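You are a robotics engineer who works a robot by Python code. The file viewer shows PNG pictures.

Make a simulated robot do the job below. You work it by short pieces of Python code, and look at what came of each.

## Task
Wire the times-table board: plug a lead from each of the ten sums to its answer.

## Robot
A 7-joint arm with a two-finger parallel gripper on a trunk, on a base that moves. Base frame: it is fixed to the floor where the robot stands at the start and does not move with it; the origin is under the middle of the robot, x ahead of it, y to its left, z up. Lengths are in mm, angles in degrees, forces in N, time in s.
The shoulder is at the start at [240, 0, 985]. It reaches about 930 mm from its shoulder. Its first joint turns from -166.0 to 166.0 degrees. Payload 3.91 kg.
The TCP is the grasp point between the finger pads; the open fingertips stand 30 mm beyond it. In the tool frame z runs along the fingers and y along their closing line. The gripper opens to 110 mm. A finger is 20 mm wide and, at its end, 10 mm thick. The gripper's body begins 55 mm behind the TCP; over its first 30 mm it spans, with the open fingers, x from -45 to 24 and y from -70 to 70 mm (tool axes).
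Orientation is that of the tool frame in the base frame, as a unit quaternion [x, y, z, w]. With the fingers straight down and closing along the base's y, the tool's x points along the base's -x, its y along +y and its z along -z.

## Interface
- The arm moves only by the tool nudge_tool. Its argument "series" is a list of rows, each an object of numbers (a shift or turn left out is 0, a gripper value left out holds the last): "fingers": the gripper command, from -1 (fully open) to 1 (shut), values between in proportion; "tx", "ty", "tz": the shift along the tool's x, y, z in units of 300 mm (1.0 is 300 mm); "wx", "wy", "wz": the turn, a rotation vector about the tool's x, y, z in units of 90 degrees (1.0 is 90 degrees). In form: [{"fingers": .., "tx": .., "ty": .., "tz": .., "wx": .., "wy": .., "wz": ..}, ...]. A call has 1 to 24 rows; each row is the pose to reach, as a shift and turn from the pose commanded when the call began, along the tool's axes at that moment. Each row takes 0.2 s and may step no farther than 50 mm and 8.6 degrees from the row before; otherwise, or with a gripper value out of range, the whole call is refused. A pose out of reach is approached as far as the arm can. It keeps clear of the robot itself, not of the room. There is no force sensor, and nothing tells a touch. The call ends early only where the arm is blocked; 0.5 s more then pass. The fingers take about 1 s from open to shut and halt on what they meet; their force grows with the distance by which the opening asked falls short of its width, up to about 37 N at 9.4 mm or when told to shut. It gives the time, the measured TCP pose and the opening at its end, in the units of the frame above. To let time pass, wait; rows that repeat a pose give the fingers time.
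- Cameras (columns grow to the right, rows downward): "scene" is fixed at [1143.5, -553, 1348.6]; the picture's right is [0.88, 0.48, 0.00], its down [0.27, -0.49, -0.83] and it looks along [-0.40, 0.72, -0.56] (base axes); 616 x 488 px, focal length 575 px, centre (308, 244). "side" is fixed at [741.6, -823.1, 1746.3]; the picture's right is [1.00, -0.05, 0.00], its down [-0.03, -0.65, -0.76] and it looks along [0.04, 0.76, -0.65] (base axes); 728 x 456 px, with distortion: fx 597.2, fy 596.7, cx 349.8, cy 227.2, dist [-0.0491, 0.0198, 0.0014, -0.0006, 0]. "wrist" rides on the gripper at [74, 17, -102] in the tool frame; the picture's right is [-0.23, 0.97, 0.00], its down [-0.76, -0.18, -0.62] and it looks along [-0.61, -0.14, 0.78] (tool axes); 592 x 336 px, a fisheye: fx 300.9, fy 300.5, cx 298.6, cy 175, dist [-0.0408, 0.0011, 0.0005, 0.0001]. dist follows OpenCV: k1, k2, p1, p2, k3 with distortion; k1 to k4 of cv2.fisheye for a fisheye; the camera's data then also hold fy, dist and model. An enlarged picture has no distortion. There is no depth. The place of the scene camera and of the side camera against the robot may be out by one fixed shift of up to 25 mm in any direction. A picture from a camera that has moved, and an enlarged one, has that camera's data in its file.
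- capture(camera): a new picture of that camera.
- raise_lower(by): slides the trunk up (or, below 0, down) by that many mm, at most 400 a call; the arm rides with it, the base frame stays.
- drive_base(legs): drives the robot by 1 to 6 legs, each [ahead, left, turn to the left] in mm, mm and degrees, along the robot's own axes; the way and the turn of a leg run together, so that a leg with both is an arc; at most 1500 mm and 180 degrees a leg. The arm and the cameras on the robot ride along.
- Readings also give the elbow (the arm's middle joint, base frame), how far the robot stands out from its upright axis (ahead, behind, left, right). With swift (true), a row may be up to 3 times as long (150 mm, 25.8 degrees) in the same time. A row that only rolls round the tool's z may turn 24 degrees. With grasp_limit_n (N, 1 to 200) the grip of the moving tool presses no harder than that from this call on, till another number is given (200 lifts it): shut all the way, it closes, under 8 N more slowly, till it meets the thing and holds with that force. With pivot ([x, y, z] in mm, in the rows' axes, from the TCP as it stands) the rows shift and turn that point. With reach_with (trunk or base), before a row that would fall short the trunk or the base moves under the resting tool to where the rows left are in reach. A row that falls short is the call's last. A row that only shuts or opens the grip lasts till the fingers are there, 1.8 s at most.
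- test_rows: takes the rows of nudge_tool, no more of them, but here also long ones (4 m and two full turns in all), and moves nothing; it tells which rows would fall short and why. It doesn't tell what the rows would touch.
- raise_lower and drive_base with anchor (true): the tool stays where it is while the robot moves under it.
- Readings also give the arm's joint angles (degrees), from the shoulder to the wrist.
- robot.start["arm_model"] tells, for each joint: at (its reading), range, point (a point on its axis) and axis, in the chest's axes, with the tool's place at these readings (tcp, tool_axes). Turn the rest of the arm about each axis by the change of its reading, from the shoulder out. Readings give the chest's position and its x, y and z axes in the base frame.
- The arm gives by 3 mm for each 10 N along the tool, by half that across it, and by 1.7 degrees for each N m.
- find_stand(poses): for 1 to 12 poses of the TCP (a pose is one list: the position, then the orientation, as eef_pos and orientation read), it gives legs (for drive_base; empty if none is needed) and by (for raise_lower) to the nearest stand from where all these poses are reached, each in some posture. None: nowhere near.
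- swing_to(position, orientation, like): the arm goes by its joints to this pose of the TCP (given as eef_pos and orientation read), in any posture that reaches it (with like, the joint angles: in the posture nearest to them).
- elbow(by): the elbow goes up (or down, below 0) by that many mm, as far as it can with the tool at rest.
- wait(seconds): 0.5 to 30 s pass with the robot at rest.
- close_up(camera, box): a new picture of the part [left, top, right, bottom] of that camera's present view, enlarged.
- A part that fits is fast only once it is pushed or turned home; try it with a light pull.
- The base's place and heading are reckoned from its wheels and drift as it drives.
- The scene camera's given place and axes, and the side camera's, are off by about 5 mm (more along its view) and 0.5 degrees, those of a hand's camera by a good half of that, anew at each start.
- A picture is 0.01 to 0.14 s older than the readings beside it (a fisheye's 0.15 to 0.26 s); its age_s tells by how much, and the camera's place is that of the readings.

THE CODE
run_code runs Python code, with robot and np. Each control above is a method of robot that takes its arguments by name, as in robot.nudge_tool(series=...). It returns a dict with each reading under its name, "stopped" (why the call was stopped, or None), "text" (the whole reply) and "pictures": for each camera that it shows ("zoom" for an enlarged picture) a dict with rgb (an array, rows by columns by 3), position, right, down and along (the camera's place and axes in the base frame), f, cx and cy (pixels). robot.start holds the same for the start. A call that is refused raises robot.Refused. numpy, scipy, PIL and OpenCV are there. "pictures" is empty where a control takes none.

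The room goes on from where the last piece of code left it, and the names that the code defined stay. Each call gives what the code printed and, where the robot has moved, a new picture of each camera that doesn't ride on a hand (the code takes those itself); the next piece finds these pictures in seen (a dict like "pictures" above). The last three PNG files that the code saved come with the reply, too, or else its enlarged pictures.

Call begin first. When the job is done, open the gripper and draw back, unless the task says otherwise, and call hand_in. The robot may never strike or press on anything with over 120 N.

Request:
begin()

```text
The code runs in /workdir/runs/start0.
time_s: 0.0
eef_pos: [556.9, -0.5, 1098.1]
orientation: [0.0, 1.0, 0.0, 0.0]
width: 109.8
joint angles: [-63.0, 109.9, 48.4, 114.7, 51.0, 115.2, 111.6]
elbow: [415.3, 284.0, 1129.0]
trunk travel left (down, up): [-500.0, 182.0]
robot x, y, heading: [-3.0, 1.3, 0.1]
stands out: [603.0, 340.0, 351.0, 340.0]
chest position: [140.1, 0.5, 985.1]
chest axes: [[1.0, 0.0, 0.0], [0.0, 1.0, 0.0], [0.0, 0.0, 1.0]]
at 0 s; pictures: scene, side
```

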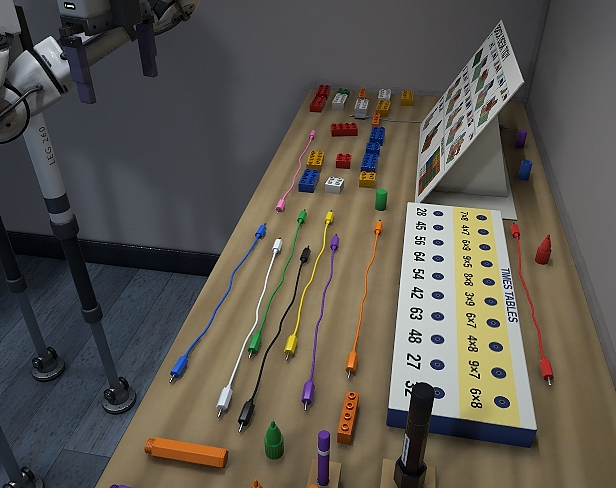

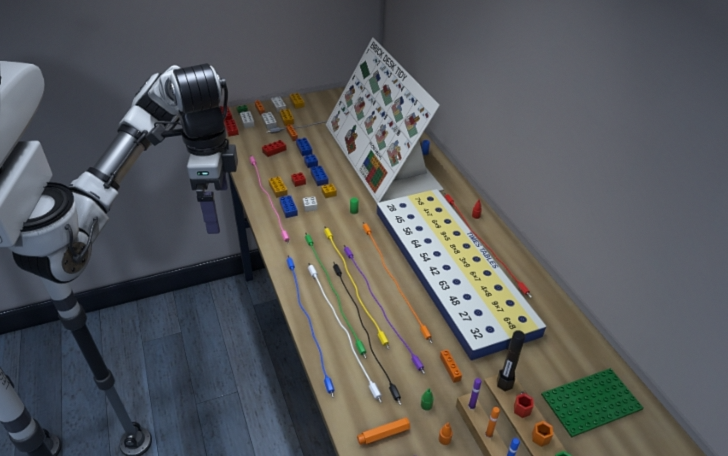

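```python
import json
s=robot.start
for k,v in s.items():
    if k!='pictures': print(k, v)
for k,p in s['pictures'].items():
    print(k,{a:(b if a!='rgb' else b.shape) for a,b in p.items()})
r=robot.close_up(camera='scene',box=[370,190,570,450])
r2=robot.close_up(camera='scene',box=[150,190,400,440])
r3=robot.capture(camera='wrist')
from PIL import Image
Image.fromarray(r['pictures']['zoom']['rgb']).save('a.png')
Image.fromarray(r2['pictures']['zoom']['rgb']).save('b.png')
Image.fromarray(r3['pictures']['wrist']['rgb']).save('c.png')
print({a:(b if a!='rgb' else b.shape) for a,b in r['pictures']['zoom'].items()})
print({a:(b if a!='rgb' else b.shape) for a,b in r3['pictures']['wrist'].items()})
```

```text
stopped None
text time_s: 0.0
eef_pos: [556.9, -0.5, 1098.1]
orientation: [0.0, 1.0, 0.0, 0.0]
width: 109.8
joint angles: [-63.0, 109.9, 48.4, 114.7, 51.0, 115.2, 111.6]
elbow: [415.3, 284.0, 1129.0]
trunk travel left (down, up): [-500.0, 182.0]
robot x, y, heading: [-3.0, 1.3, 0.1]
stands out: [603.0, 340.0, 351.0, 340.0]
chest position: [140.1, 0.5, 985.1]
chest axes: [[1.0, 0.0, 0.0], [0.0, 1.0, 0.0], [0.0, 0.0, 1.0]]
time_s 0.0
eef_pos [556.9, -0.5, 1098.1]
orientation [0.0, 1.0, 0.0, 0.0]
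width 109.8
joint angles [-63.0, 109.9, 48.4, 114.7, 51.0, 115.2, 111.6]
elbow [415.3, 284.0, 1129.0]
trunk travel left (down, up) [-500.0, 182.0]
robot x, y, heading [-3.0, 1.3, 0.1]
stands out [603.0, 340.0, 351.0, 340.0]
chest position [140.1, 0.5, 985.1]
chest axes [[1.0, 0.0, 0.0], [0.0, 1.0, 0.0], [0.0, 0.0, 1.0]]
arm_model {'at': [-62.98, 109.88, 48.36, 114.7, 50.96, 115.16, 111.56], 'range': [[-164.0, 164.0], [-66.0, 124.0], [-147.0, 147.0], [2.0, 147.0], [-164.0, 164.0], [-115.0, 115.0], [-172.0, 172.0]], 'point': [[100.0, 0.0, 100.0], [100.0, 0.0, 0.0], [146.1, 90.5, 36.7], [273.7, 282.5, 144.4], [334.1, 204.5, 213.6], [415.6, -1.5, 317.8], [415.6, -1.5, 247.8]], 'axis': [[0.0, 0.0, -1.0], [0.8908, -0.4543, 0.0], [0.4273, 0.8378, 0.34], [0.7074, -0.0755, -0.7028], [0.3331, -0.8414, 0.4257], [0.9298, 0.3681, 0.0], [0.0002, -0.0005, -1.0]], 'slides': [False, False, False, False, False, False, False], 'tcp': [415.6, -1.6, 112.8], 'tool_axes': [[-1.0, -0.0006, -0.0002], [-0.0006, 1.0, -0.0005], [0.0002, -0.0005, -1.0]]}
scene {'position': array([1143.5, -553. , 1348.6]), 'right': array([0.8777, 0.4792, 0.    ]), 'down': array([ 0.2703, -0.495 , -0.8258]), 'along': array([-0.3957,  0.7248, -0.564 ]), 'f': 575.1, 'cx': 308.0, 'cy': 244.0, 'age_s': 0.041, 'rgb': (488, 616, 3)}
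wrist {'position': array([ 480.9,   17.2, 1199.1]), 'right': array([ 0.2269,  0.9739, -0.001 ]), 'down': array([ 0.7614, -0.1768,  0.6236]), 'along': array([ 0.6072, -0.1422, -0.7817]), 'f': 300.9, 'cx': 298.6, 'cy': 175.0, 'fy': 300.5, 'dist': array([-0.0408,  0.0011,  0.0005,  0.0001]), 'model': 'fisheye', 'age_s': 0.184, 'rgb': (336, 592, 3)}
side {'position': array([ 741.6, -823.1, 1746.3]), 'right': array([ 0.9988, -0.0491,  0.    ]), 'down': array([-0.0321, -0.6522, -0.7574]), 'along': array([ 0.0372,  0.7565, -0.653 ]), 'f': 597.2, 'cx': 349.8, 'cy': 227.2, 'fy': 596.7, 'dist': array([-0.0491,  0.0198,  0.0014, -0.0006,  0.    ]), 'model': 'radial', 'age_s': 0.048, 'rgb': (456, 728, 3)}
{'position': array([1143.5, -553. , 1348.6]), 'right': array([0.8777, 0.4792, 0.    ]), 'down': array([ 0.2703, -0.495 , -0.8258]), 'along': array([-0.3957,  0.7248, -0.564 ]), 'f': 1079.5, 'cx': 37.9, 'cy': 101.4, 'age_s': 0.041, 'rgb': (488, 616, 3)}
{'position': array([ 480.9,   17.2, 1199.1]), 'right': array([ 0.2269,  0.9739, -0.001 ]), 'down': array([ 0.7614, -0.1768,  0.6236]), 'along': array([ 0.6072, -0.1422, -0.7817]), 'f': 300.9, 'cx': 298.6, 'cy': 175.0, 'fy': 300.5, 'dist': array([-0.0408,  0.0011,  0.0005,  0.0001]), 'model': 'fisheye', 'age_s': 0.184, 'rgb': (336, 592, 3)}
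at 0 s; pictures: a.png, b.png, c.png
```

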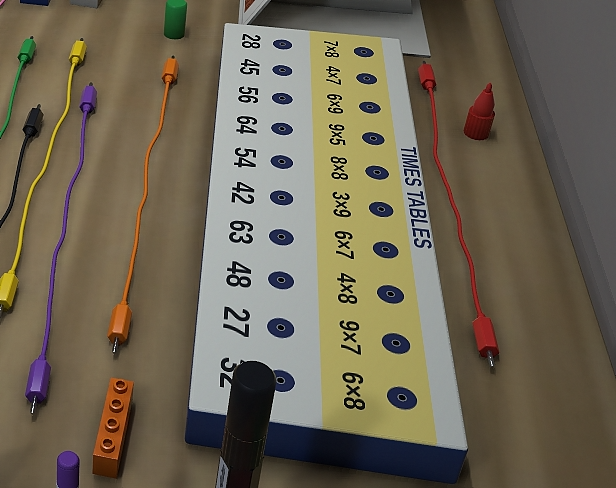

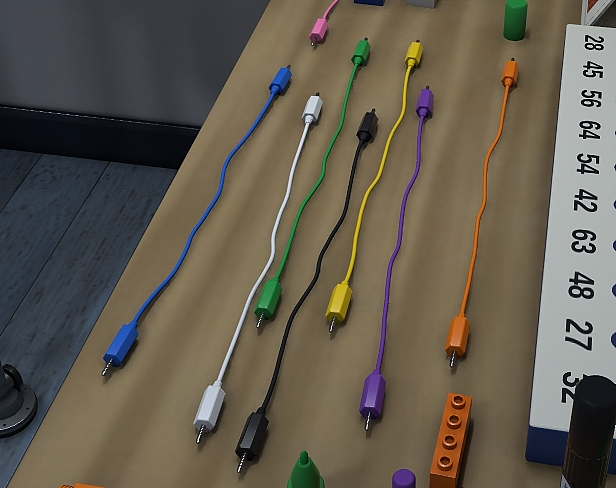

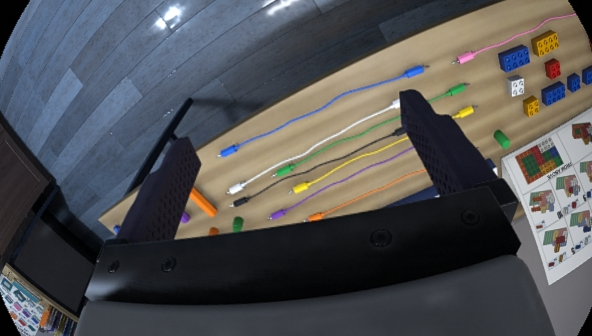

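```python
def zoom(cam,box,name):
    r=robot.close_up(camera=cam,box=box)
    p=r['pictures']['zoom']
    Image.fromarray(p['rgb']).save(name)
    return p
zA=zoom('scene',[290,70,450,200],'a.png')
zB=zoom('side',[210,80,390,230],'b.png')
zC=zoom('scene',[430,80,570,280],'c.png')
```

```text
at 0 s; pictures: a.png, b.png, c.png
```

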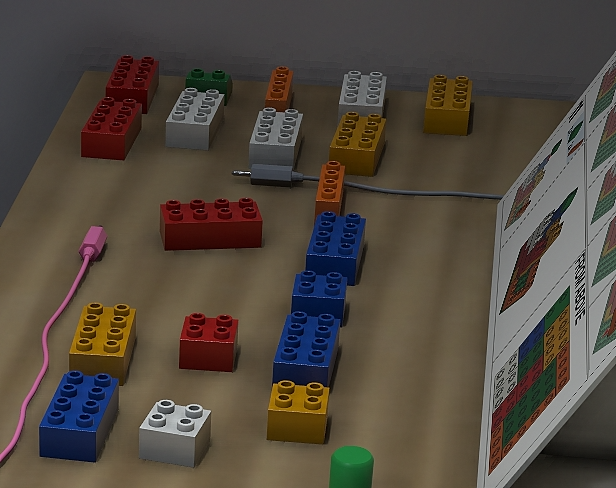

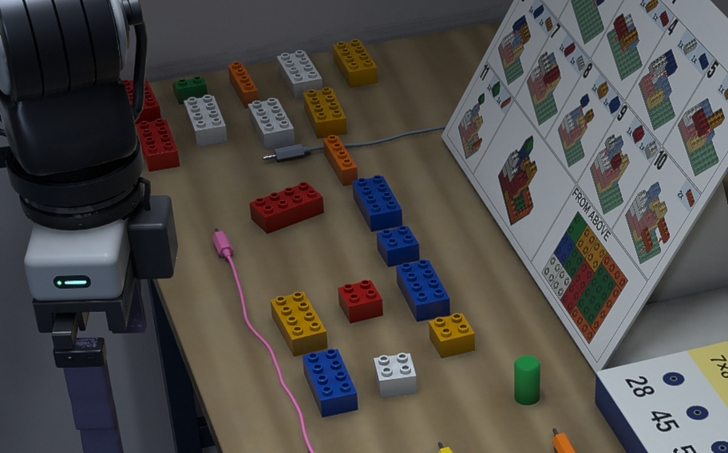

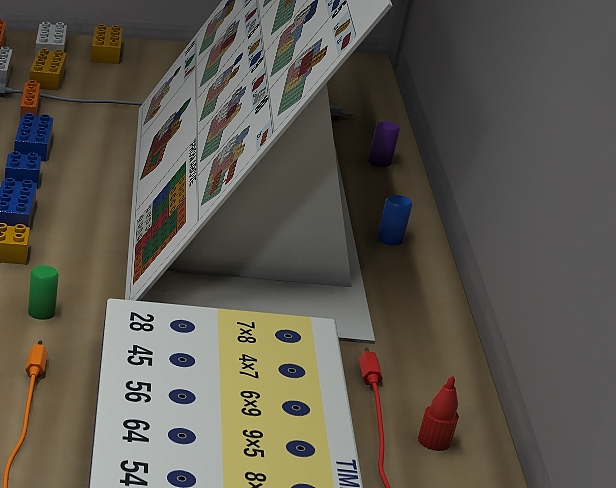

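```python
import time, cv2
from scipy.spatial.transform import Rotation as Rot
np.set_printoptions(precision=1,suppress=True,linewidth=160)
def camR(p): return np.stack([p['right'],p['down'],p['along']],1)
def ray(p,uv):
    uv=np.array(uv,float).reshape(1,1,2)
    K=np.array([[p['f'],0,p['cx']],[0,p.get('fy',p['f']),p['cy']],[0,0,1.]])
    m=p.get('model')
    if m=='fisheye': x=cv2.fisheye.undistortPoints(uv,K,np.array(p['dist']))[0,0]
    elif m=='radial': x=cv2.undistortPoints(uv,K,np.array(p['dist']))[0,0]
    else: x=np.array([(uv[0,0,0]-p['cx'])/p['f'],(uv[0,0,1]-p['cy'])/p.get('fy',p['f'])])
    d=camR(p)@np.array([x[0],x[1],1]); return np.array(p['position'],float),d/np.linalg.norm(d)
def proj(p,X):
    X=np.atleast_2d(np.array(X,float)); c=(X-p['position'])@camR(p)
    K=np.array([[p['f'],0,p['cx']],[0,p.get('fy',p['f']),p['cy']],[0,0,1.]])
    m=p.get('model')
    if m=='fisheye':
        r=np.hypot(c[:,0],c[:,1]); th=np.arctan2(r,c[:,2]); k=p['dist']
        td=th*(1+k[0]*th**2+k[1]*th**4+k[2]*th**6+k[3]*th**8)
        return np.stack([K[0,0]*td*c[:,0]/r+K[0,2],K[1,1]*td*c[:,1]/r+K[1,2]],1)
    if m=='radial': return cv2.projectPoints(c.reshape(-1,1,3),np.zeros(3),np.zeros(3),K,np.array(p['dist']))[0][:,0]
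    return np.stack([K[0,0]*c[:,0]/c[:,2]+K[0,2],K[1,1]*c[:,1]/c[:,2]+K[1,2]],1)
def tri(rs):
    A=np.zeros((3,3));b=np.zeros(3)
    for o,d in rs:
        M=np.eye(3)-np.outer(d,d);A+=M;b+=M@o
    X=np.linalg.solve(A,b)
    return X,[round(float(np.linalg.norm(np.cross(X-o,d))),2) for o,d in rs]
def onz(p,uv,z):
    o,d=ray(p,uv);return o+d*(z-o[2])/d[2]
sc=s['pictures']['scene'];sd=s['pictures']['side']
pts={'ans0':((438,213),(398,205)),'sum0':((481,218),(433,198)),'sum9':((501,403),(523,318)),'ans8':((438,364),(468,316)),
'blue_near':((179,367),(329,386)),'blue_far':((261,231),(291,262)),'orange_near':((352,363),(426,332)),'orange_far':((378,228),(367,229)),'red_near':((546,367),(524,289)),'red_far':((516,230),(449,200)),'pink_near':((281,205),(284,235)),'pink_far':((312,134),(253,160)),'grey_l':((361,115),(282,117))}
for k,(a,b) in pts.items():
    if k=='grey_l': print(k,tri([ray(zA,(271,175)),ray(zB,(290,152))]))
    else: print(k,tri([ray(sc,a),ray(sd,b)]))
```

```text
ans0 (array([921.2, 349. , 803.6]), [0.01, 0.01])
sum0 (array([1003.2,  330.4,  831.8]), [4.83, 4.83])
sum9 (array([1126.5,  -59.4,  829.3]), [2.13, 2.13])
ans8 (array([1034.5,    2.2,  781.1]), [5.34, 5.34])
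blue_near (array([ 734.6, -162.8,  781.8]), [1.01, 1.01])
blue_far (array([654.4, 169.2, 786.5]), [2.49, 2.49])
orange_near (array([935.5, -49.5, 788.2]), [0.67, 0.67])
orange_far (array([837. , 273.7, 789.5]), [1.93, 1.93])
red_near (array([1161.8,   44.5,  806. ]), [0.83, 0.83])
red_far (array([1057. ,  375. ,  794.1]), [0.06, 0.06])
pink_near (array([634.6, 271.3, 781.4]), [1.56, 1.56])
pink_far (array([536.9, 581.7, 791.7]), [2.99, 2.99])
grey_l (array([591.5, 740.7, 790.4]), [3.5, 3.5])
at 0 s; pictures: none, as the robot has not moved
```

```python
def topview(p,z,x0,x1,y0,y1,res=1.0,ang=0,org=(0,0)):
    # image: up = +u (ahead), left = +v
    us=np.arange(x1,x0,-res); vs=np.arange(y1,y0,-res)
    U,V=np.meshgrid(us,vs,indexing='ij')
    c,s_=np.cos(np.radians(ang)),np.sin(np.radians(ang))
    X=np.stack([org[0]+c*U-s_*V,org[1]+s_*U+c*V,np.full_like(U,z)],-1).reshape(-1,3)
    uv=proj(p,X).reshape(U.shape+(2,)).astype(np.float32)
    return cv2.remap(p['rgb'],uv[...,0],uv[...,1],cv2.INTER_CUBIC)
def grid(im,x0,x1,y0,y1,res,step=100):
    im=im.copy()
    for x in np.arange(np.ceil(x0/step)*step,x1,step):
        r=int((x1-x)/res); cv2.line(im,(0,r),(12,r),(255,255,0),1); cv2.putText(im,str(int(x)),(14,r+4),0,0.4,(255,255,0),1)
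    for y in np.arange(np.ceil(y0/step)*step,y1,step):
        c=int((y1-y)/res); cv2.line(im,(c,0),(c,12),(255,255,0),1); cv2.putText(im,str(int(y)),(c-12,24),0,0.4,(255,255,0),1)
    return im
for n,p in (('a.png',sc),('b.png',sd)):
    im=topview(p,780,400,1400,-700,1000,1.4,17)
    Image.fromarray(grid(im,400,1400,-700,1000,1.4)).save(n)
for uv in [(119,400),(46,365)]: print(onz(sc,uv,0))
for uv in [(135,440)]: print(onz(sd,uv,0))
```

```text
[ 98.1 188.1   0. ]
[-206.8  182.5    0. ]
[105.6 195.    0. ]
at 0 s; pictures: a.png, b.png
```

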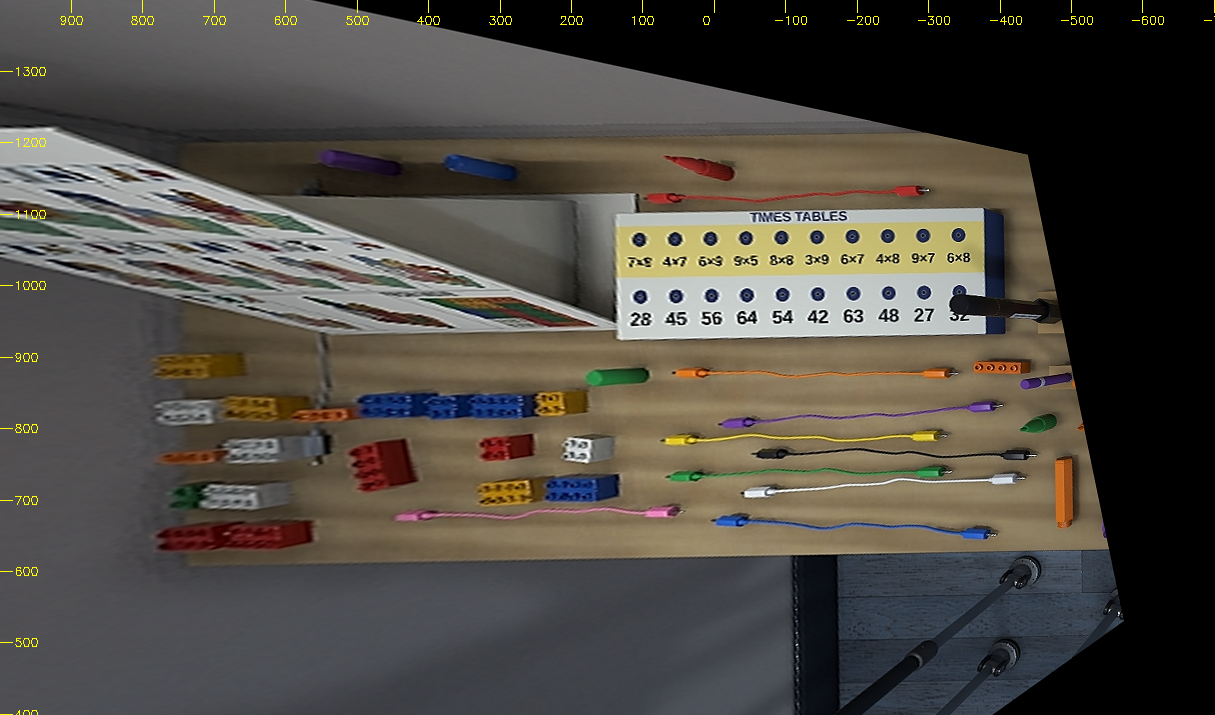

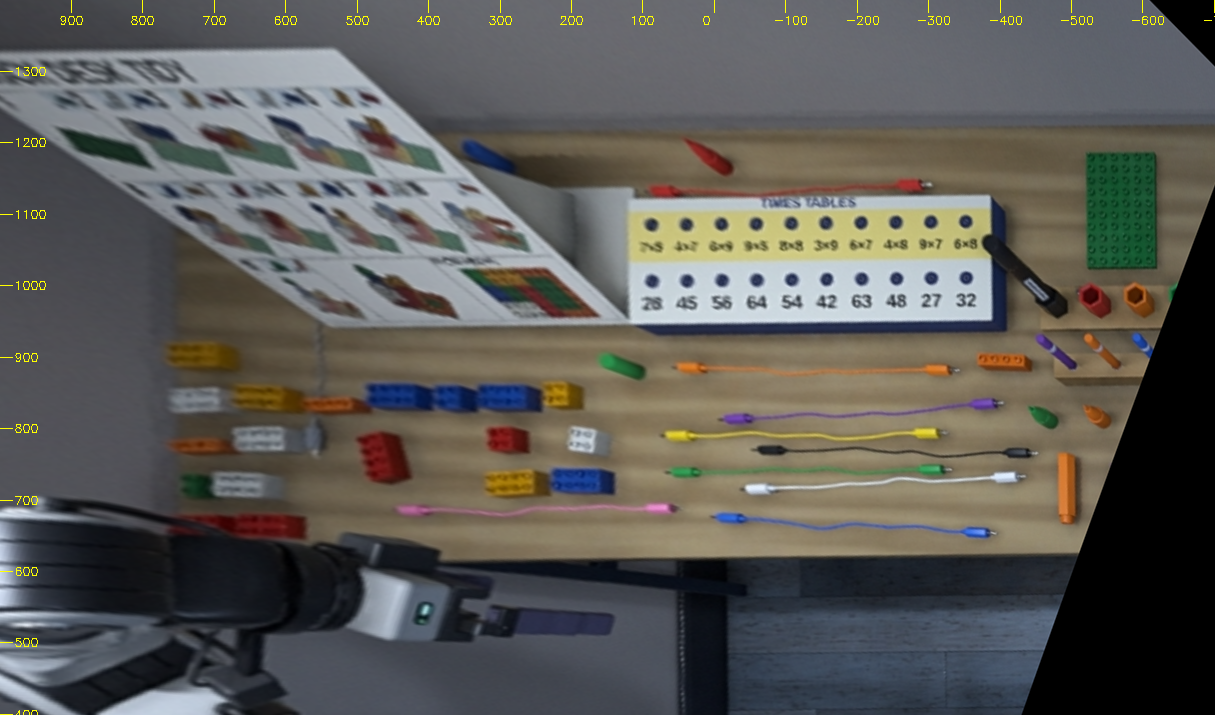

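```python
TH=17.8
RT=Rot.from_euler('z',TH,degrees=True).as_matrix()   # table axes in base frame
def T2B(p): return RT@np.array(p,float)
def B2T(p): return RT.T@np.array(p,float)
last={}
def upd(r):
    global last
    last=r
    if r.get('stopped'): print('STOPPED',r['stopped'])
    return r
def pose(r=None):
    r=r or last
    return np.array(r['eef_pos'],float),Rot.from_quat(r['orientation']).as_matrix()
r=upd(robot.raise_lower(by=100))
r=upd(robot.drive_base(legs=[[0,0,17.7],[170,-80,0]]))
print(r['text'])
```

```text
time_s: 4.6
eef_pos: [716.4, 141.7, 1197.6]
orientation: [-0.154, 0.988, 0.0, 0.0]
width: 109.8
joint angles: [-63.0, 110.0, 48.3, 114.6, 50.9, 115.2, 111.6]
elbow: [497.3, 367.4, 1229.6]
trunk travel left (down, up): [-599.0, 83.0]
robot x, y, heading: [186.6, -24.6, 17.4]
stands out: [603.0, 340.0, 350.0, 340.0]
chest position: [320.5, 17.8, 1083.7]
chest axes: [[0.9536, 0.301, -0.0005], [-0.301, 0.9536, 0.0002], [0.0005, 0.0, 1.0]]
at 5 s; pictures: scene, side
```

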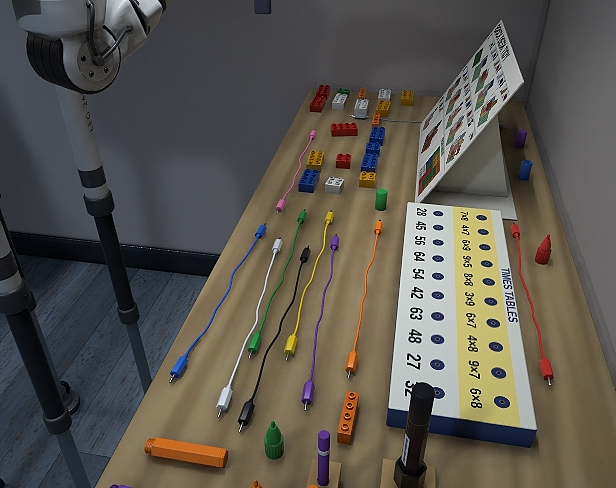

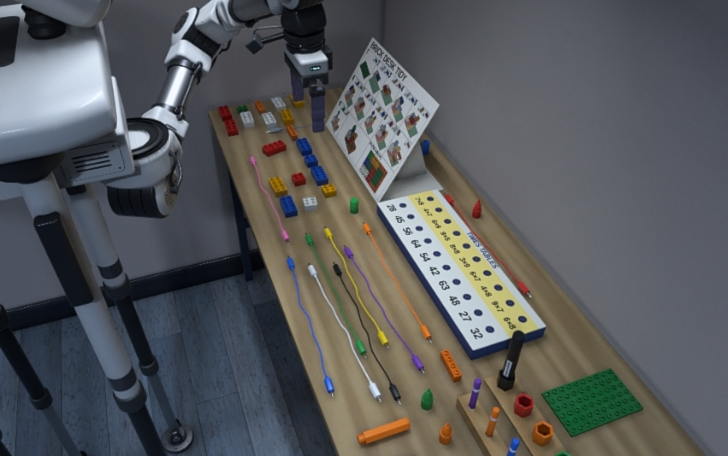

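```python
R0=np.diag([-1.,1,-1])
def ori(yaw,tilt,roll=0):
    return RT@Rot.from_euler('z',yaw,degrees=True).as_matrix()@Rot.from_euler('y',-tilt,degrees=True).as_matrix()@R0@Rot.from_euler('z',roll,degrees=True).as_matrix()
def mkrow(P0,Rm0,P,Rm,f=None):
    t=Rm0.T@(P-P0)/300; w=Rot.from_matrix(Rm0.T@Rm).as_rotvec(degrees=True)/90
    d=dict(tx=float(t[0]),ty=float(t[1]),tz=float(t[2]),wx=float(w[0]),wy=float(w[1]),wz=float(w[2]))
    if f is not None: d['fingers']=float(f)
    return d
def interp(P0,Rm0,P1,Rm1,step=40,astep=7.5,ease=True):
    rv=Rot.from_matrix(Rm0.T@Rm1).as_rotvec()
    n=max(1,int(np.ceil(max(np.linalg.norm(P1-P0)/step,np.degrees(np.linalg.norm(rv))/astep))))
    return [(P0+(P1-P0)*i/n,Rm0@Rot.from_rotvec(rv*i/n).as_matrix()) for i in range(1,n+1)]
def test(wps):
    P0,Rm0=pose()
    r=robot.test_rows(series=[mkrow(P0,Rm0,P,Rm) for P,Rm in wps]); return r
def state():
    P,Rm=pose(); z=B2T(Rm[:,2]); y=B2T(Rm[:,1])
    yaw=np.degrees(np.arctan2(-y[0],y[1])); fw=np.array([np.cos(np.radians(yaw)),np.sin(np.radians(yaw)),0])
    print('T pos',B2T(P),'yaw %.1f tilt %.1f yz %.1f'%(yaw,np.degrees(np.arctan2(z@fw,-z[2])),np.degrees(np.arcsin(y[2]))),'w',last['width'],'q',np.array(last['joint angles']),'elb',B2T(last['elbow']),'t',last['time_s'])
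state()
for name,w in {'left pick':[(T2B([750,0,1000]),ori(-45,-25)),(T2B([750,0,900]),ori(-90,-50)),(T2B([750,0,805]),ori(-90,-50))],
 'right pick':[(T2B([750,-300,1000]),ori(45,-25)),(T2B([750,-300,900]),ori(90,-50)),(T2B([750,-300,805]),ori(90,-50))],
 'insert':[(T2B([900,-100,1000]),ori(0,30)),(T2B([1060,60,850]),ori(0,40)),(T2B([1060,-350,850]),ori(0,40))]}.items():
    print(name,test(w)['text'])
```

```text
T pos [ 725.4  -84.1 1197.6] yaw -0.1 tilt 0.0 yz 0.0 w 109.8 q [-63.  110.   48.3 114.6  50.9 115.2 111.6] elb [ 585.8  197.8 1229.6] t 4.6
left pick would fall short: row 2, 3 (row 2: joint 6, 7 at its end (1 is at the shoulder); short by 76.0 mm and 39.0 degrees; another posture of the arm reaches the last pose; with reach_with the robot looks for a place from which the rows are in reach)
right pick every row is in reach
insert every row is in reach
at 5 s; pictures: scene, side
```

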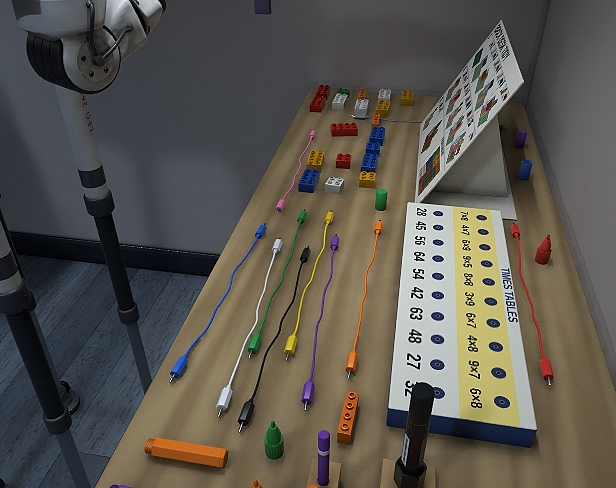

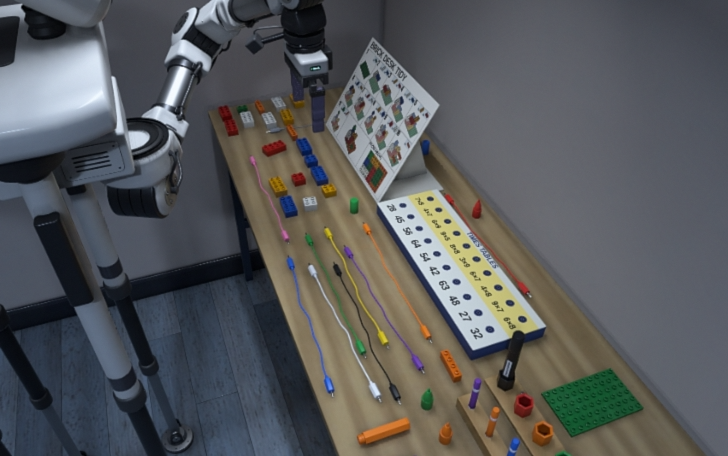

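```python
grip=-1.0
def run_path(path,f=None,**kw):
    # path: absolute base-frame poses; rows are taken from the tracked commanded pose
    global cmd,grip
    i=0
    while i<len(path):
        ch=path[i:i+24]; P0,Rm0=cmd
        rows=[mkrow(P0,Rm0,P,Rm,f) for P,Rm in ch]
        r=upd(robot.nudge_tool(series=rows,**kw))
        if f is not None: grip=f
        if r.get('stopped'):
            cmd=pose(); return False
        cmd=ch[-1]; i+=24
    return True
def move(*wps,step=40,astep=7.5,f=None,resync=True,**kw):
    global cmd
    if resync: cmd=pose()
    path=[];P,Rm=cmd
    for P1,Rm1 in wps:
        P1=T2B(P1); Rm1=Rm if Rm1 is None else Rm1
        path+=interp(P,Rm,P1,Rm1,step,astep);P,Rm=P1,Rm1
    return run_path(path,f,**kw)
def err(PT,Rm):
    P,R_=pose(); return B2T(P)-np.array(PT), B2T(Rot.from_matrix(R_@Rm.T).as_rotvec(degrees=True))
def cap(cam='wrist',name=None,scale=2):
    r=robot.capture(camera=cam); p=r['pictures'][cam]; p['pose']=pose(r) if 'eef_pos' in r else pose()
    if name: Image.fromarray(cv2.resize(p['rgb'],None,fx=scale,fy=scale,interpolation=cv2.INTER_CUBIC)).save(name)
    return p
def zoom(cam,box,name=None):
    r=robot.close_up(camera=cam,box=[int(round(b)) for b in box]); p=r['pictures']['zoom']; p['pose']=pose(r) if 'eef_pos' in r else pose()
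    if name: Image.fromarray(p['rgb']).save(name)
    return p
move(([800,-150,1100],ori(0,0)),([880,-150,1000],ori(0,0)))
state(); print(err([880,-150,1000],ori(0,0)))
robot.wait(seconds=0.5)
w1=cap('wrist','a.png')
print(robot.capture(camera='wrist').keys())
zs=zoom('scene',[250,0,480,180],'b.png')
zs2=zoom('side',[300,60,480,260],'c.png')
```

```text
T pos [ 881.  -151.1  999.5] yaw -0.2 tilt -0.1 yz 0.0 w 109.8 q [-46.1 102.5  81.5 105.6  75.5  94.6 119. ] elb [ 679.5  146.2 1163.2] t 6.8
(array([ 1. , -1.1, -0.5]), array([ 0. ,  0.1, -0.2]))
dict_keys(['stopped', 'text', 'taken', 'pictures'])
at 7 s; pictures: scene, side, a.png, b.png, c.png
```

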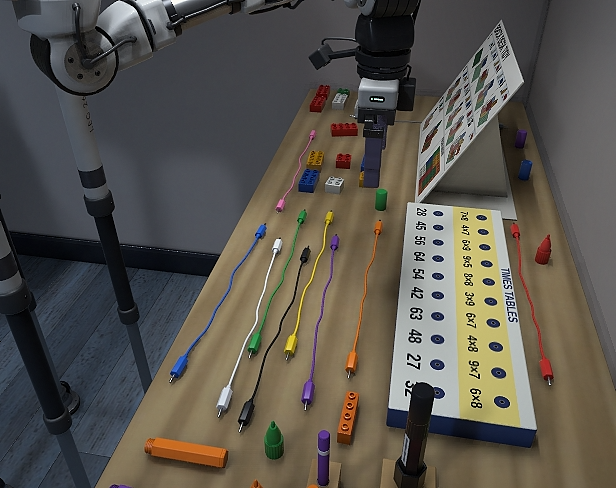

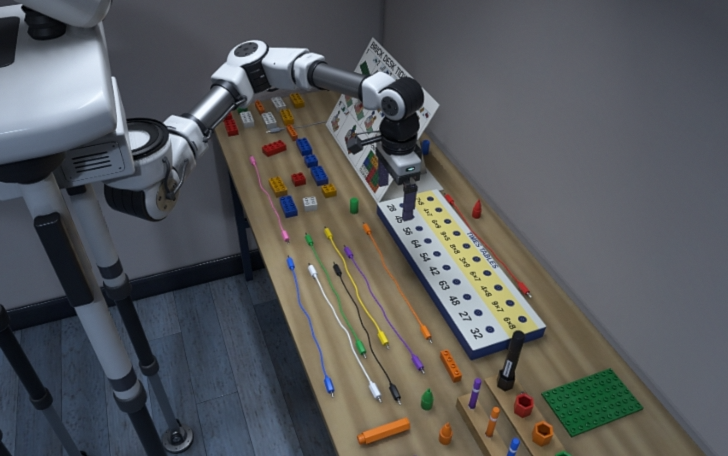

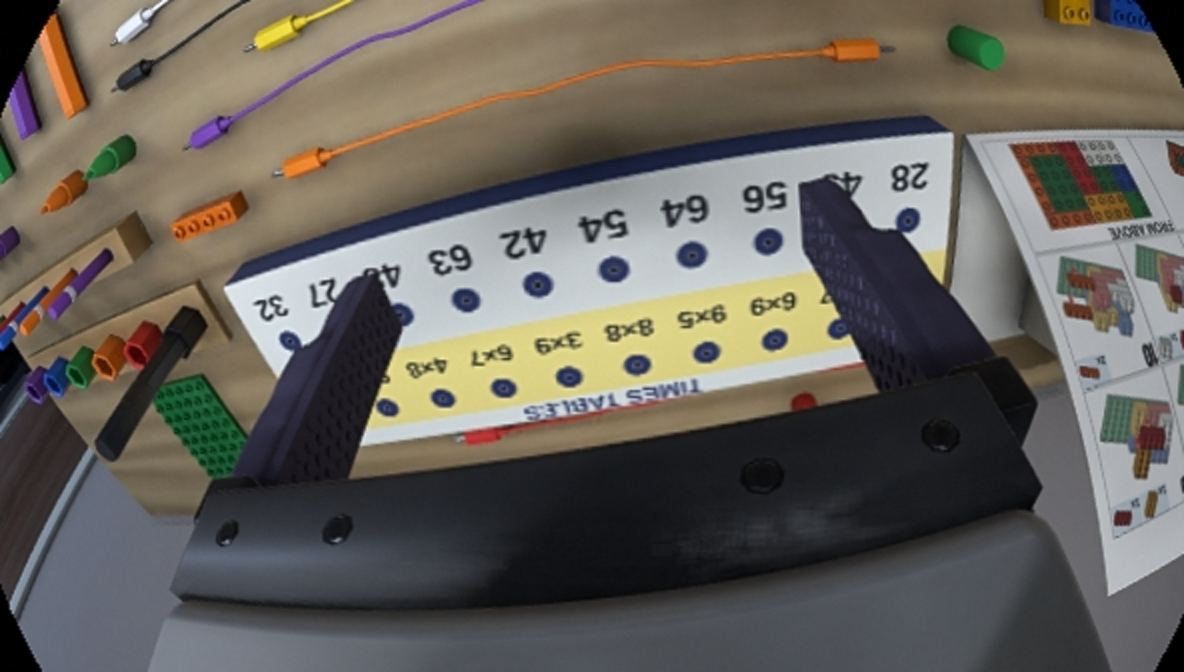

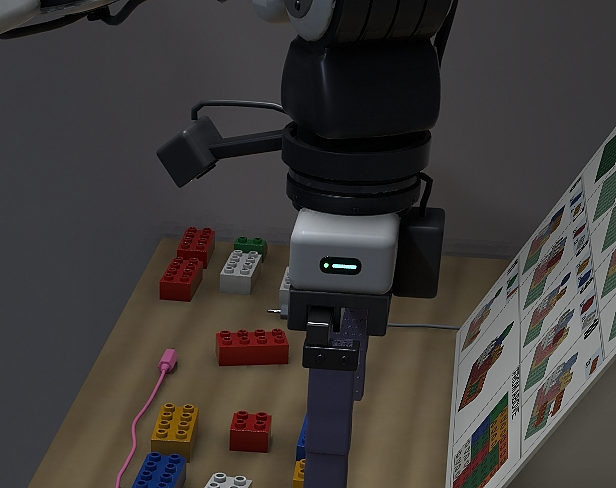

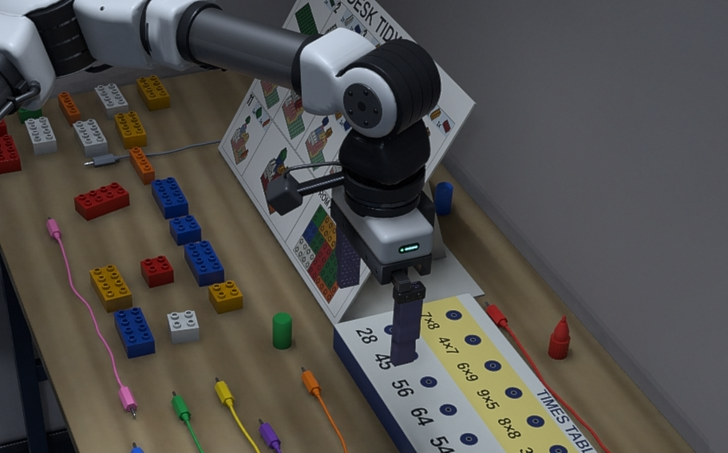

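```python
def camtool(p):
    P,Rm=p['pose']; return Rm.T@(p['position']-P), Rm.T@camR(p)
np.set_printoptions(precision=3)
print(camtool(w1))
views=[w1]
zs=zoom('wrist',[250,110,330,165],'a.png')
print({a:b for a,b in zs.items() if a not in('rgb','pose')})
poses=[([960,-150,950],0,0),([960,-40,930],0,0),([960,-260,930],0,0),([1000,-260,930],0,25),([1020,-150,900],0,35),([1020,-30,900],0,35),([980,-100,950],40,0),([980,-150,950],80,-15),([990,-220,930],80,-30),([960,-150,960],30,-15),([960,-150,960],-30,0)]
for P,y,t in poses:
    ok=move((P,ori(y,t))); upd(robot.wait(seconds=0.6)); state()
    p=cap(); views.append(p); print(camtool(p)[0],err(P,ori(y,t)))
    if not ok: break
np.set_printoptions(precision=1)
def sheet(ims,cols,name):
    ims=list(ims)
    while len(ims)%cols: ims.append(np.zeros_like(ims[0]))
    Image.fromarray(np.vstack([np.hstack(ims[i:i+cols]) for i in range(0,len(ims),cols)])).save(name)
sheet([v['rgb'] for v in views],3,'b.png')
```

```text
(array([  73.715,   16.33 , -101.649]), array([[-0.228, -0.761, -0.608],
       [ 0.974, -0.178, -0.143],
       [ 0.001, -0.624,  0.781]]))
{'position': array([ 810. ,  118.7, 1101.3]), 'right': array([-0.077,  0.997, -0.001]), 'down': array([0.78 , 0.061, 0.623]), 'along': array([ 0.621,  0.047, -0.783]), 'f': 2168.3, 'cx': 360.3, 'cy': 573.3, 'age_s': 0.169}
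T pos [ 958.777 -152.178  950.6  ] yaw -0.2 tilt -0.1 yz -0.1 w 109.8 q [-38.5  98.5  88.   90.1  81.5  92.  128.1] elb [ 713.544  108.886 1135.5  ] t 8.9
[  72.848   17.31  -102.563] (array([-1.223, -2.178,  0.6  ]), array([-0.096,  0.131, -0.194]))
T pos [958.971 -38.391 927.7  ] yaw 0.4 tilt 0.0 yz 0.0 w 109.8 q [-50.7  96.5  89.2  91.5  83.5  90.6 138.6] elb [ 668.138  173.877 1125.4  ] t 10.4
[  73.185   16.89  -102.4  ] (array([-1.029,  1.609, -2.3  ]), array([0.  , 0.  , 0.39]))
T pos [ 959.03  -260.648  930.8  ] yaw -0.2 tilt 0.4 yz 0.2 w 109.8 q [-24.8  97.5  90.5  84.9  82.9  90.1 119.8] elb [ 750.932   33.97  1131.2  ] t 12.7
[  73.591   17.895 -102.43 ] (array([-0.97 , -0.648,  0.8  ]), array([ 0.173, -0.375, -0.194]))
T pos [1000.824 -259.363  931.1  ] yaw -0.0 tilt 24.9 yz -0.1 w 109.8 q [-28.8 100.   94.1  95.6 103.7  75.5 109.8] elb [ 737.306   59.245 1142.   ] t 14.6
[  72.438   18.247 -102.852] (array([0.824, 0.637, 1.1  ]), array([-0.147,  0.129, -0.046]))
T pos [1020.219 -148.904  900.7  ] yaw 0.1 tilt 35.2 yz 0.0 w 109.8 q [-43.9  97.2  98.2 104.4 118.3  65.  109.9] elb [ 694.666  140.048 1126.7  ] t 16.3
[  73.514   18.162 -101.594] (array([0.219, 1.096, 0.7  ]), array([ 0.003, -0.22 ,  0.059]))
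T pos [1020.819  -28.945  899.7  ] yaw 0.1 tilt 34.8 yz 0.1 w 109.8 q [-57.9  97.4  98.2 104.5 113.7  58.2 123.3] elb [ 633.712  204.045 1126.   ] t 17.9
[  74.969   17.543 -103.23 ] (array([ 0.819,  1.055, -0.3  ]), array([0.076, 0.246, 0.063]))
T pos [ 976.114 -101.45   950.5  ] yaw 39.9 tilt 0.0 yz -0.2 w 109.8 q [-42.2 101.4  91.4  87.   78.7  89.1  95.3] elb [ 696.411  128.145 1154.   ] t 20.2
[  72.292   17.899 -102.806] (array([-3.886, -1.45 ,  0.5  ]), array([-0.09 , -0.134, -0.058]))
T pos [ 982.798 -150.964  948.8  ] yaw 79.9 tilt -15.2 yz 0.3 w 109.8 q [-40.3  97.9  89.5  82.9  69.4  83.5  57.6] elb [ 705.935  116.265 1131.3  ] t 22.5
[  73.166   16.838 -102.512] (array([ 2.798, -0.964, -1.2  ]), array([-0.152,  0.328, -0.07 ]))
T pos [ 992.597 -221.852  931.4  ] yaw 80.1 tilt -29.7 yz -0.2 w 109.8 q [-36.   90.2  86.4  79.1  65.5  77.2  58.6] elb [ 724.93   100.188 1085.9  ] t 24.0
[  72.731   18.432 -102.607] (array([ 2.597, -1.852,  1.4  ]), array([ 0.306, -0.222,  0.129]))
T pos [ 957.524 -147.575  960.1  ] yaw 29.9 tilt -15.2 yz -0.2 w 109.8 q [-36.4  96.1  86.1  79.2  70.   98.8 105. ] elb [ 723.087  100.99  1125.   ] t 26.5
[  72.031   18.028 -103.528] (array([-2.476,  2.425,  0.1  ]), array([-0.256,  0.04 , -0.071]))
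T pos [ 961.207 -148.863  959.8  ] yaw -30.0 tilt -0.2 yz 0.3 w 109.8 q [-38.2  96.6  84.8  89.6  83.8  95.4 157.9] elb [ 712.64   107.705 1129.5  ] t 29.2
[  73.374   16.53  -102.014] (array([ 1.207,  1.137, -0.2  ]), array([ 0.361, -0.035,  0.026]))
at 29 s; pictures: scene, side, a.png, b.png
```

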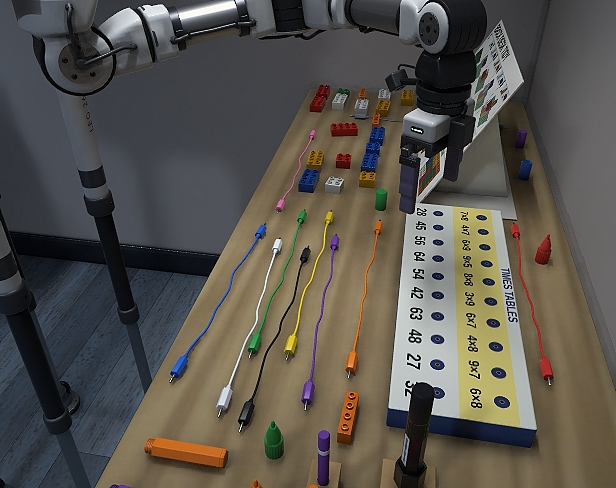

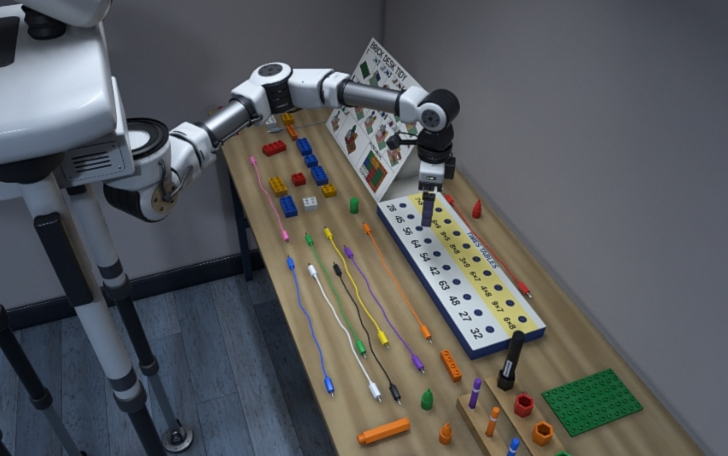

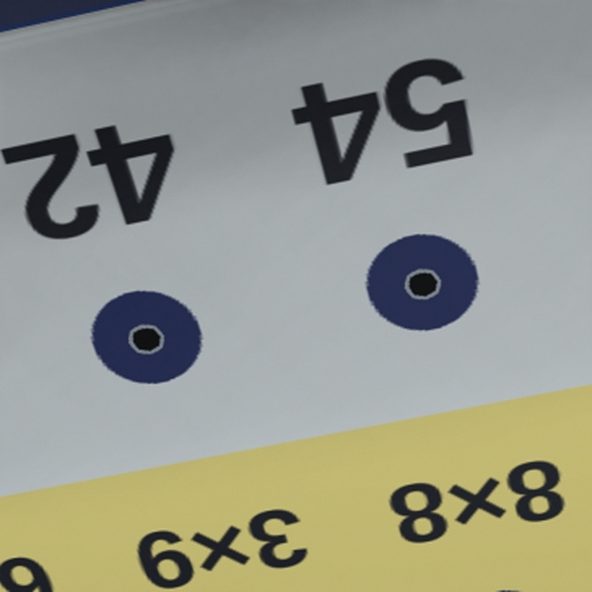

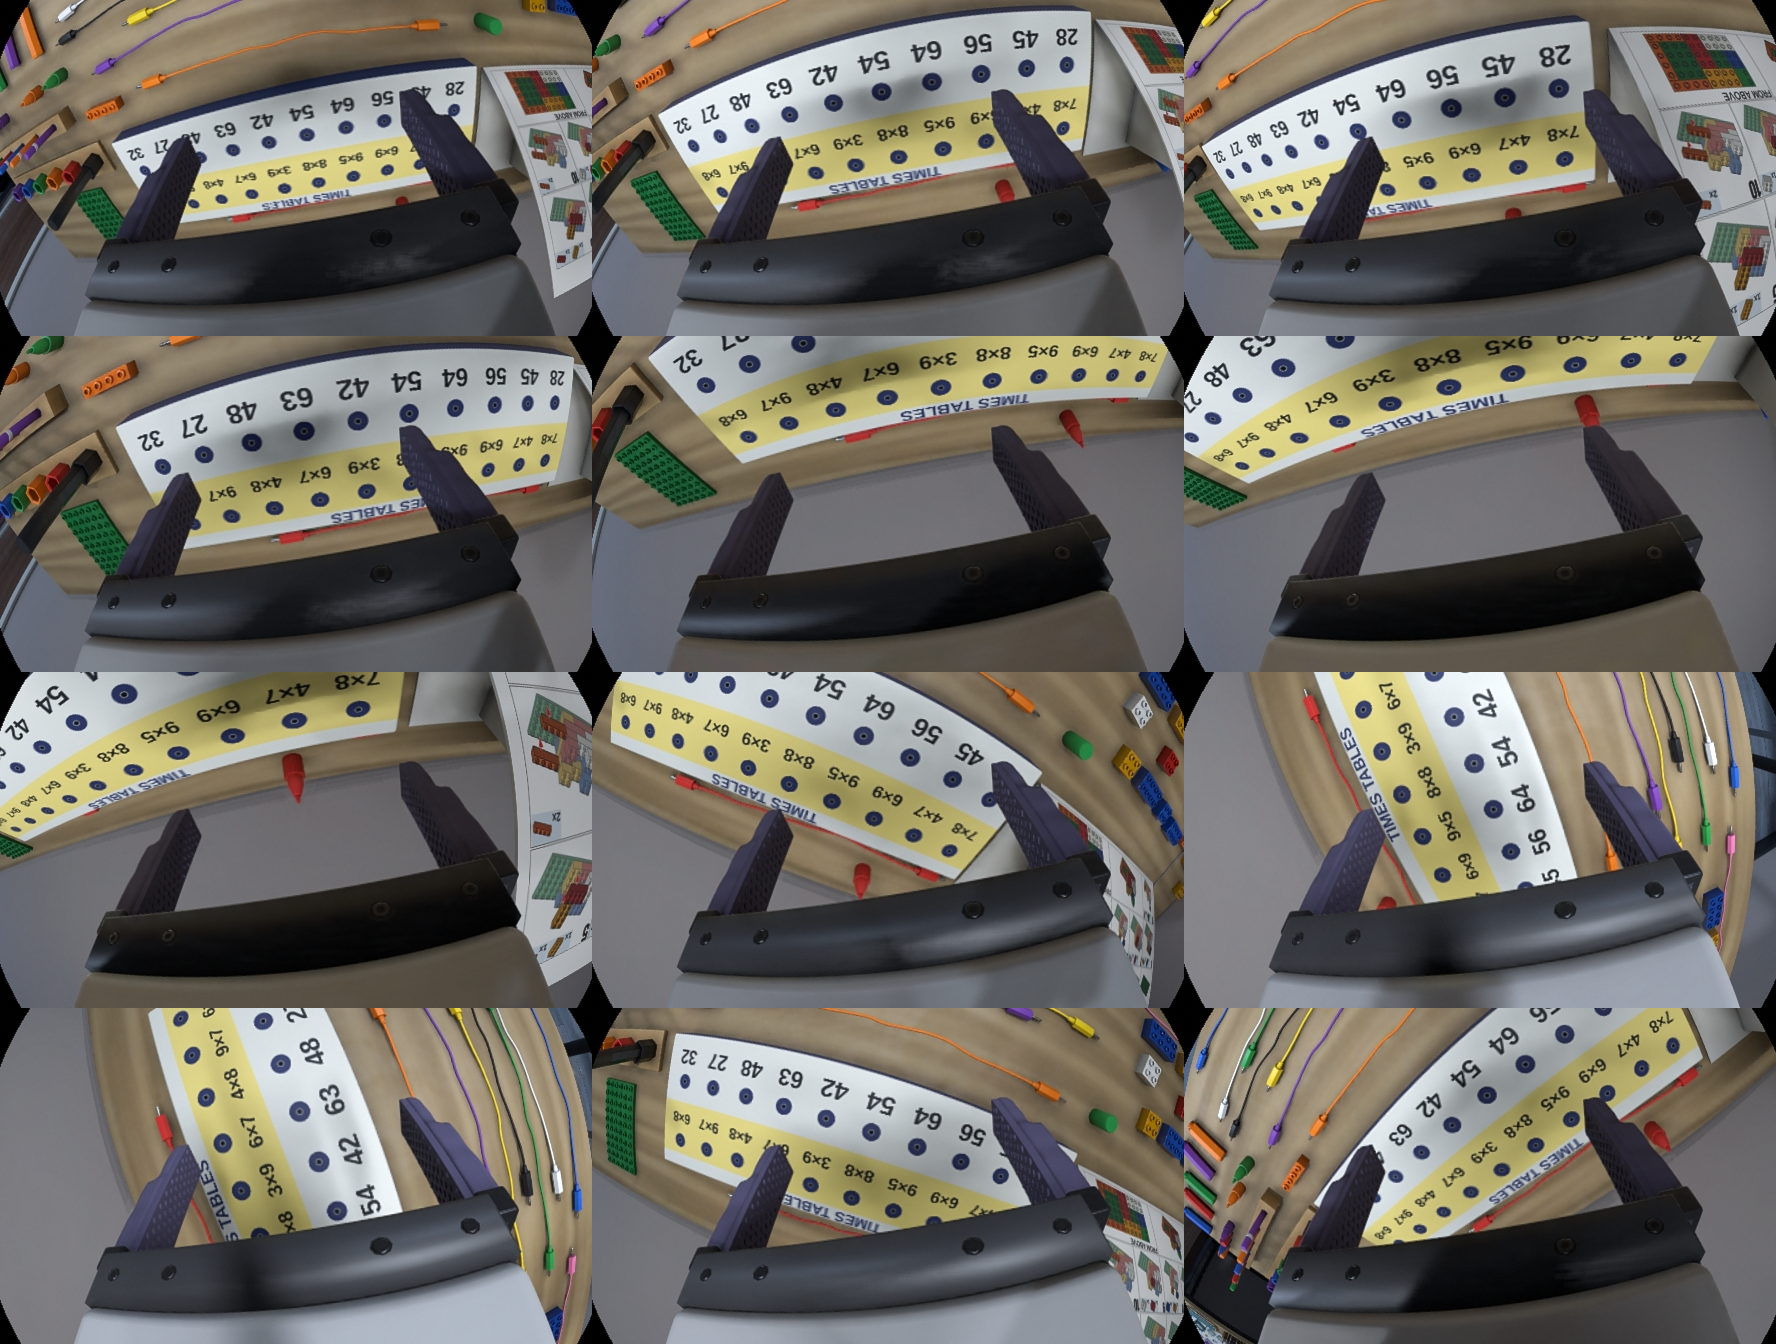

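```python
from scipy.optimize import least_squares
from scipy import ndimage as ndi
def blobs(p,amin=25):
    im=p['rgb'].astype(float); L=im.mean(2)
    bg=ndi.maximum_filter(ndi.uniform_filter(im[...,0],3),31)
    m=(im[...,0]<0.55*bg)
    m=ndi.binary_fill_holes(m) if False else m
    lab,n=ndi.label(m); out=[]
    for i,sl in enumerate(ndi.find_objects(lab)):
        mm=ndi.binary_fill_holes(lab[sl]==i+1); a=mm.sum()
        if a<amin or a>1500: continue
        if sl[0].start==0 or sl[1].start==0 or sl[0].stop==im.shape[0] or sl[1].stop==im.shape[1]: continue
        c=im[sl][lab[sl]==i+1].mean(0)
        if c[2]<c[0]*1.25+5: continue
        yy,xx=np.nonzero(mm); C=np.cov(np.stack([xx,yy]))
        if abs(a/(4*np.pi*np.sqrt(max(np.linalg.det(C),1e-6)))-1)>0.06: continue
        out.append((xx.mean()+sl[1].start,yy.mean()+sl[0].start,a))
    return out
def sockgrid(g):
    u0,v0,z0,ang,pitch,gap=g[:6]
    tx,ty=(g[6],g[7]) if len(g)>6 else (0,0)
    c,s_=np.cos(np.radians(ang)),np.sin(np.radians(ang)); out=[]
    for row in (0,1):   # 0 answers, 1 sums
        for i in range(10):
            a,b=row*gap,-(i-4.5)*pitch
            out.append(T2B([u0+c*a-s_*b,v0+s_*a+c*b,z0+tx*a+ty*b]))
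    return np.array(out)
g=np.array([990,-145,812,0,46.5,76.])
for v in views[:4]:
    print([B2T(onz(v,b[:2],812))[:2].round(0).tolist() for b in blobs(v)])
```

```text
[[978.0, -78.0], [977.0, -122.0], [977.0, -166.0], [977.0, -210.0], [976.0, -255.0], [1049.0, -79.0], [1048.0, -122.0], [1048.0, -167.0], [1048.0, -211.0], [1048.0, -255.0], [1047.0, -300.0], [1047.0, -344.0]]
[[983.0, 10.0], [983.0, -34.0], [982.0, -78.0], [982.0, -122.0], [982.0, -165.0], [981.0, -209.0], [981.0, -254.0], [981.0, -298.0], [1054.0, 9.0], [980.0, -342.0], [1053.0, -78.0], [980.0, -386.0], [1053.0, -122.0], [1053.0, -166.0], [1052.0, -210.0], [1052.0, -254.0], [1078.0, -210.0], [1051.0, -387.0]]
[[983.0, 17.0], [982.0, -27.0], [982.0, -70.0], [982.0, -114.0], [981.0, -202.0], [981.0, -246.0], [1053.0, 16.0], [981.0, -290.0], [1053.0, -27.0], [980.0, -334.0], [1052.0, -71.0], [980.0, -379.0], [1052.0, -115.0], [1052.0, -158.0], [1051.0, -290.0]]
[[982.0, -1.0], [981.0, -87.0], [981.0, -44.0], [981.0, -130.0], [980.0, -173.0], [980.0, -217.0], [980.0, -260.0], [979.0, -304.0], [979.0, -348.0], [1051.0, -45.0], [979.0, -392.0], [1051.0, -88.0], [1050.0, -218.0], [1050.0, -261.0], [1049.0, -305.0], [1049.0, -349.0]]
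at 29 s; pictures: none, as the robot has not moved
```

```python
def corr(p,h):
    q=dict(p); Rc=camR(p); U,_,Vt=np.linalg.svd(Rc); Rc=U@Vt
    q['position']=p['position']+Rc@h[:3]; R2=Rc@Rot.from_rotvec(h[3:6],degrees=True).as_matrix()
    q['right'],q['down'],q['along']=R2.T; return q
def refine(p,X,rad=12,res=0.25):
    # centroid of the blue disc on the board plane
    a=np.arange(-rad,rad+1e-6,res); A,B=np.meshgrid(a,a,indexing='ij')
    for it in range(3):
        W=X+np.stack([A,B,0*A],-1).reshape(-1,3)
        uv=proj(p,W).reshape(A.shape+(2,)).astype(np.float32)
        im=cv2.remap(p['rgb'][...,0].astype(np.float32),uv[...,0],uv[...,1],cv2.INTER_LINEAR,borderValue=-1000)
        r=np.hypot(A,B)
        ring=(r>rad-0.8)&(r<rad)
        if im[r<rad].min()<-1: return None
        M=np.stack([A[ring],B[ring],np.ones(ring.sum())],1); co=np.linalg.lstsq(M,im[ring],rcond=None)[0]
        bg=co[0]*A+co[1]*B+co[2]; n=im/bg
        lo=np.median(n[(r>4.5)&(r<7)])
        if lo>0.6: return None
        w=np.clip((1-n)/(1-lo)*1.5-0.25,0,1); w[r<6]=1; w[r>rad]=0
        X=X+np.array([(w*A).sum(),(w*B).sum(),0])/w.sum()
    if np.std(n[ring])>0.08: return None
    return proj(p,X)[0],np.sqrt(w.sum()/np.pi)*res
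g=np.array([988,-160,800,-0.4,46.3,75.,0,0]); h=np.zeros(6)
def getobs(views,g,h):
    S=sockgrid(g); obs=[]
    for vi,v in enumerate(views):
        q=corr(v,h)
        for b in blobs(v):
            X=onz(q,b[:2],g[2]); d=np.linalg.norm(S-X,axis=1); j=d.argmin()
            if d[j]<15:
                rr=refine(q,X)
                if rr is not None: obs.append((vi,j,rr[0],rr[1]))
    return obs
for it in range(2):
    obs=getobs(views,g,h)
    def res(x):
        S=sockgrid(x[:8]); qs=[corr(v,x[8:14]) for v in views]
        return np.concatenate([proj(qs[vi],S[j])[0]-uv for vi,j,uv,_ in obs])
    o=least_squares(res,np.r_[g,h],loss='soft_l1'); g,h=o.x[:8],o.x[8:]
    print(len(obs),g.round(3).tolist(),h.round(3).tolist(),np.sqrt(np.mean(o.fun**2)))
rr=o.fun.reshape(-1,2)
for vi in range(len(views)):
    m=[k for k,ob in enumerate(obs) if ob[0]==vi]; print(vi,len(m),rr[m].mean(0).round(2).tolist(),rr[m].std(0).round(2).tolist())
print(np.median([ob[3] for ob in obs]))
```

```text
22 [990.788, -165.602, 796.076, -0.333, 47.299, 76.404, 0.008, -0.006] [-22.294, 4.621, 1.303, -0.743, 0.371, -0.068] 0.04486356305128729
101 [990.763, -141.825, 795.954, -0.327, 46.997, 75.929, 0.002, 0.005] [-0.323, 0.478, 0.265, -0.292, 0.614, 0.325] 0.38246425996227423
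0 11 [-0.22, 0.51] [0.11, 0.09]
1 14 [-0.2, -0.28] [0.18, 0.14]
2 14 [0.2, -0.33] [0.21, 0.17]
3 15 [0.4, 0.33] [0.24, 0.16]
4 10 [-0.14, -0.45] [0.09, 0.35]
5 12 [-0.63, 0.41] [0.33, 0.05]
6 11 [0.23, -0.11] [0.11, 0.38]
code10:44: RuntimeWarning: Mean of empty slice.
  m=[k for k,ob in enumerate(obs) if ob[0]==vi]; print(vi,len(m),rr[m].mean(0).round(2).tolist(),rr[m].std(0).round(2).tolist())
numpy/_core/_methods.py:136: RuntimeWarning: invalid value encountered in divide
  ret = um.true_divide(
numpy/_core/_methods.py:222: RuntimeWarning: Degrees of freedom <= 0 for slice
  ret = _var(a, axis=axis, dtype=dtype, out=out, ddof=ddof,
numpy/_core/_methods.py:180: RuntimeWarning: invalid value encountered in divide
  arrmean = um.true_divide(arrmean, div, out=arrmean,
numpy/_core/_methods.py:211: RuntimeWarning: invalid value encountered in divide
  ret = um.true_divide(
7 0 [nan, nan] [nan, nan]
8 0 [nan, nan] [nan, nan]
9 0 [nan, nan] [nan, nan]
10 0 [nan, nan] [nan, nan]
11 14 [0.12, -0.12] [0.16, 0.15]
9.144603202281303
at 29 s; pictures: none, as the robot has not moved
```

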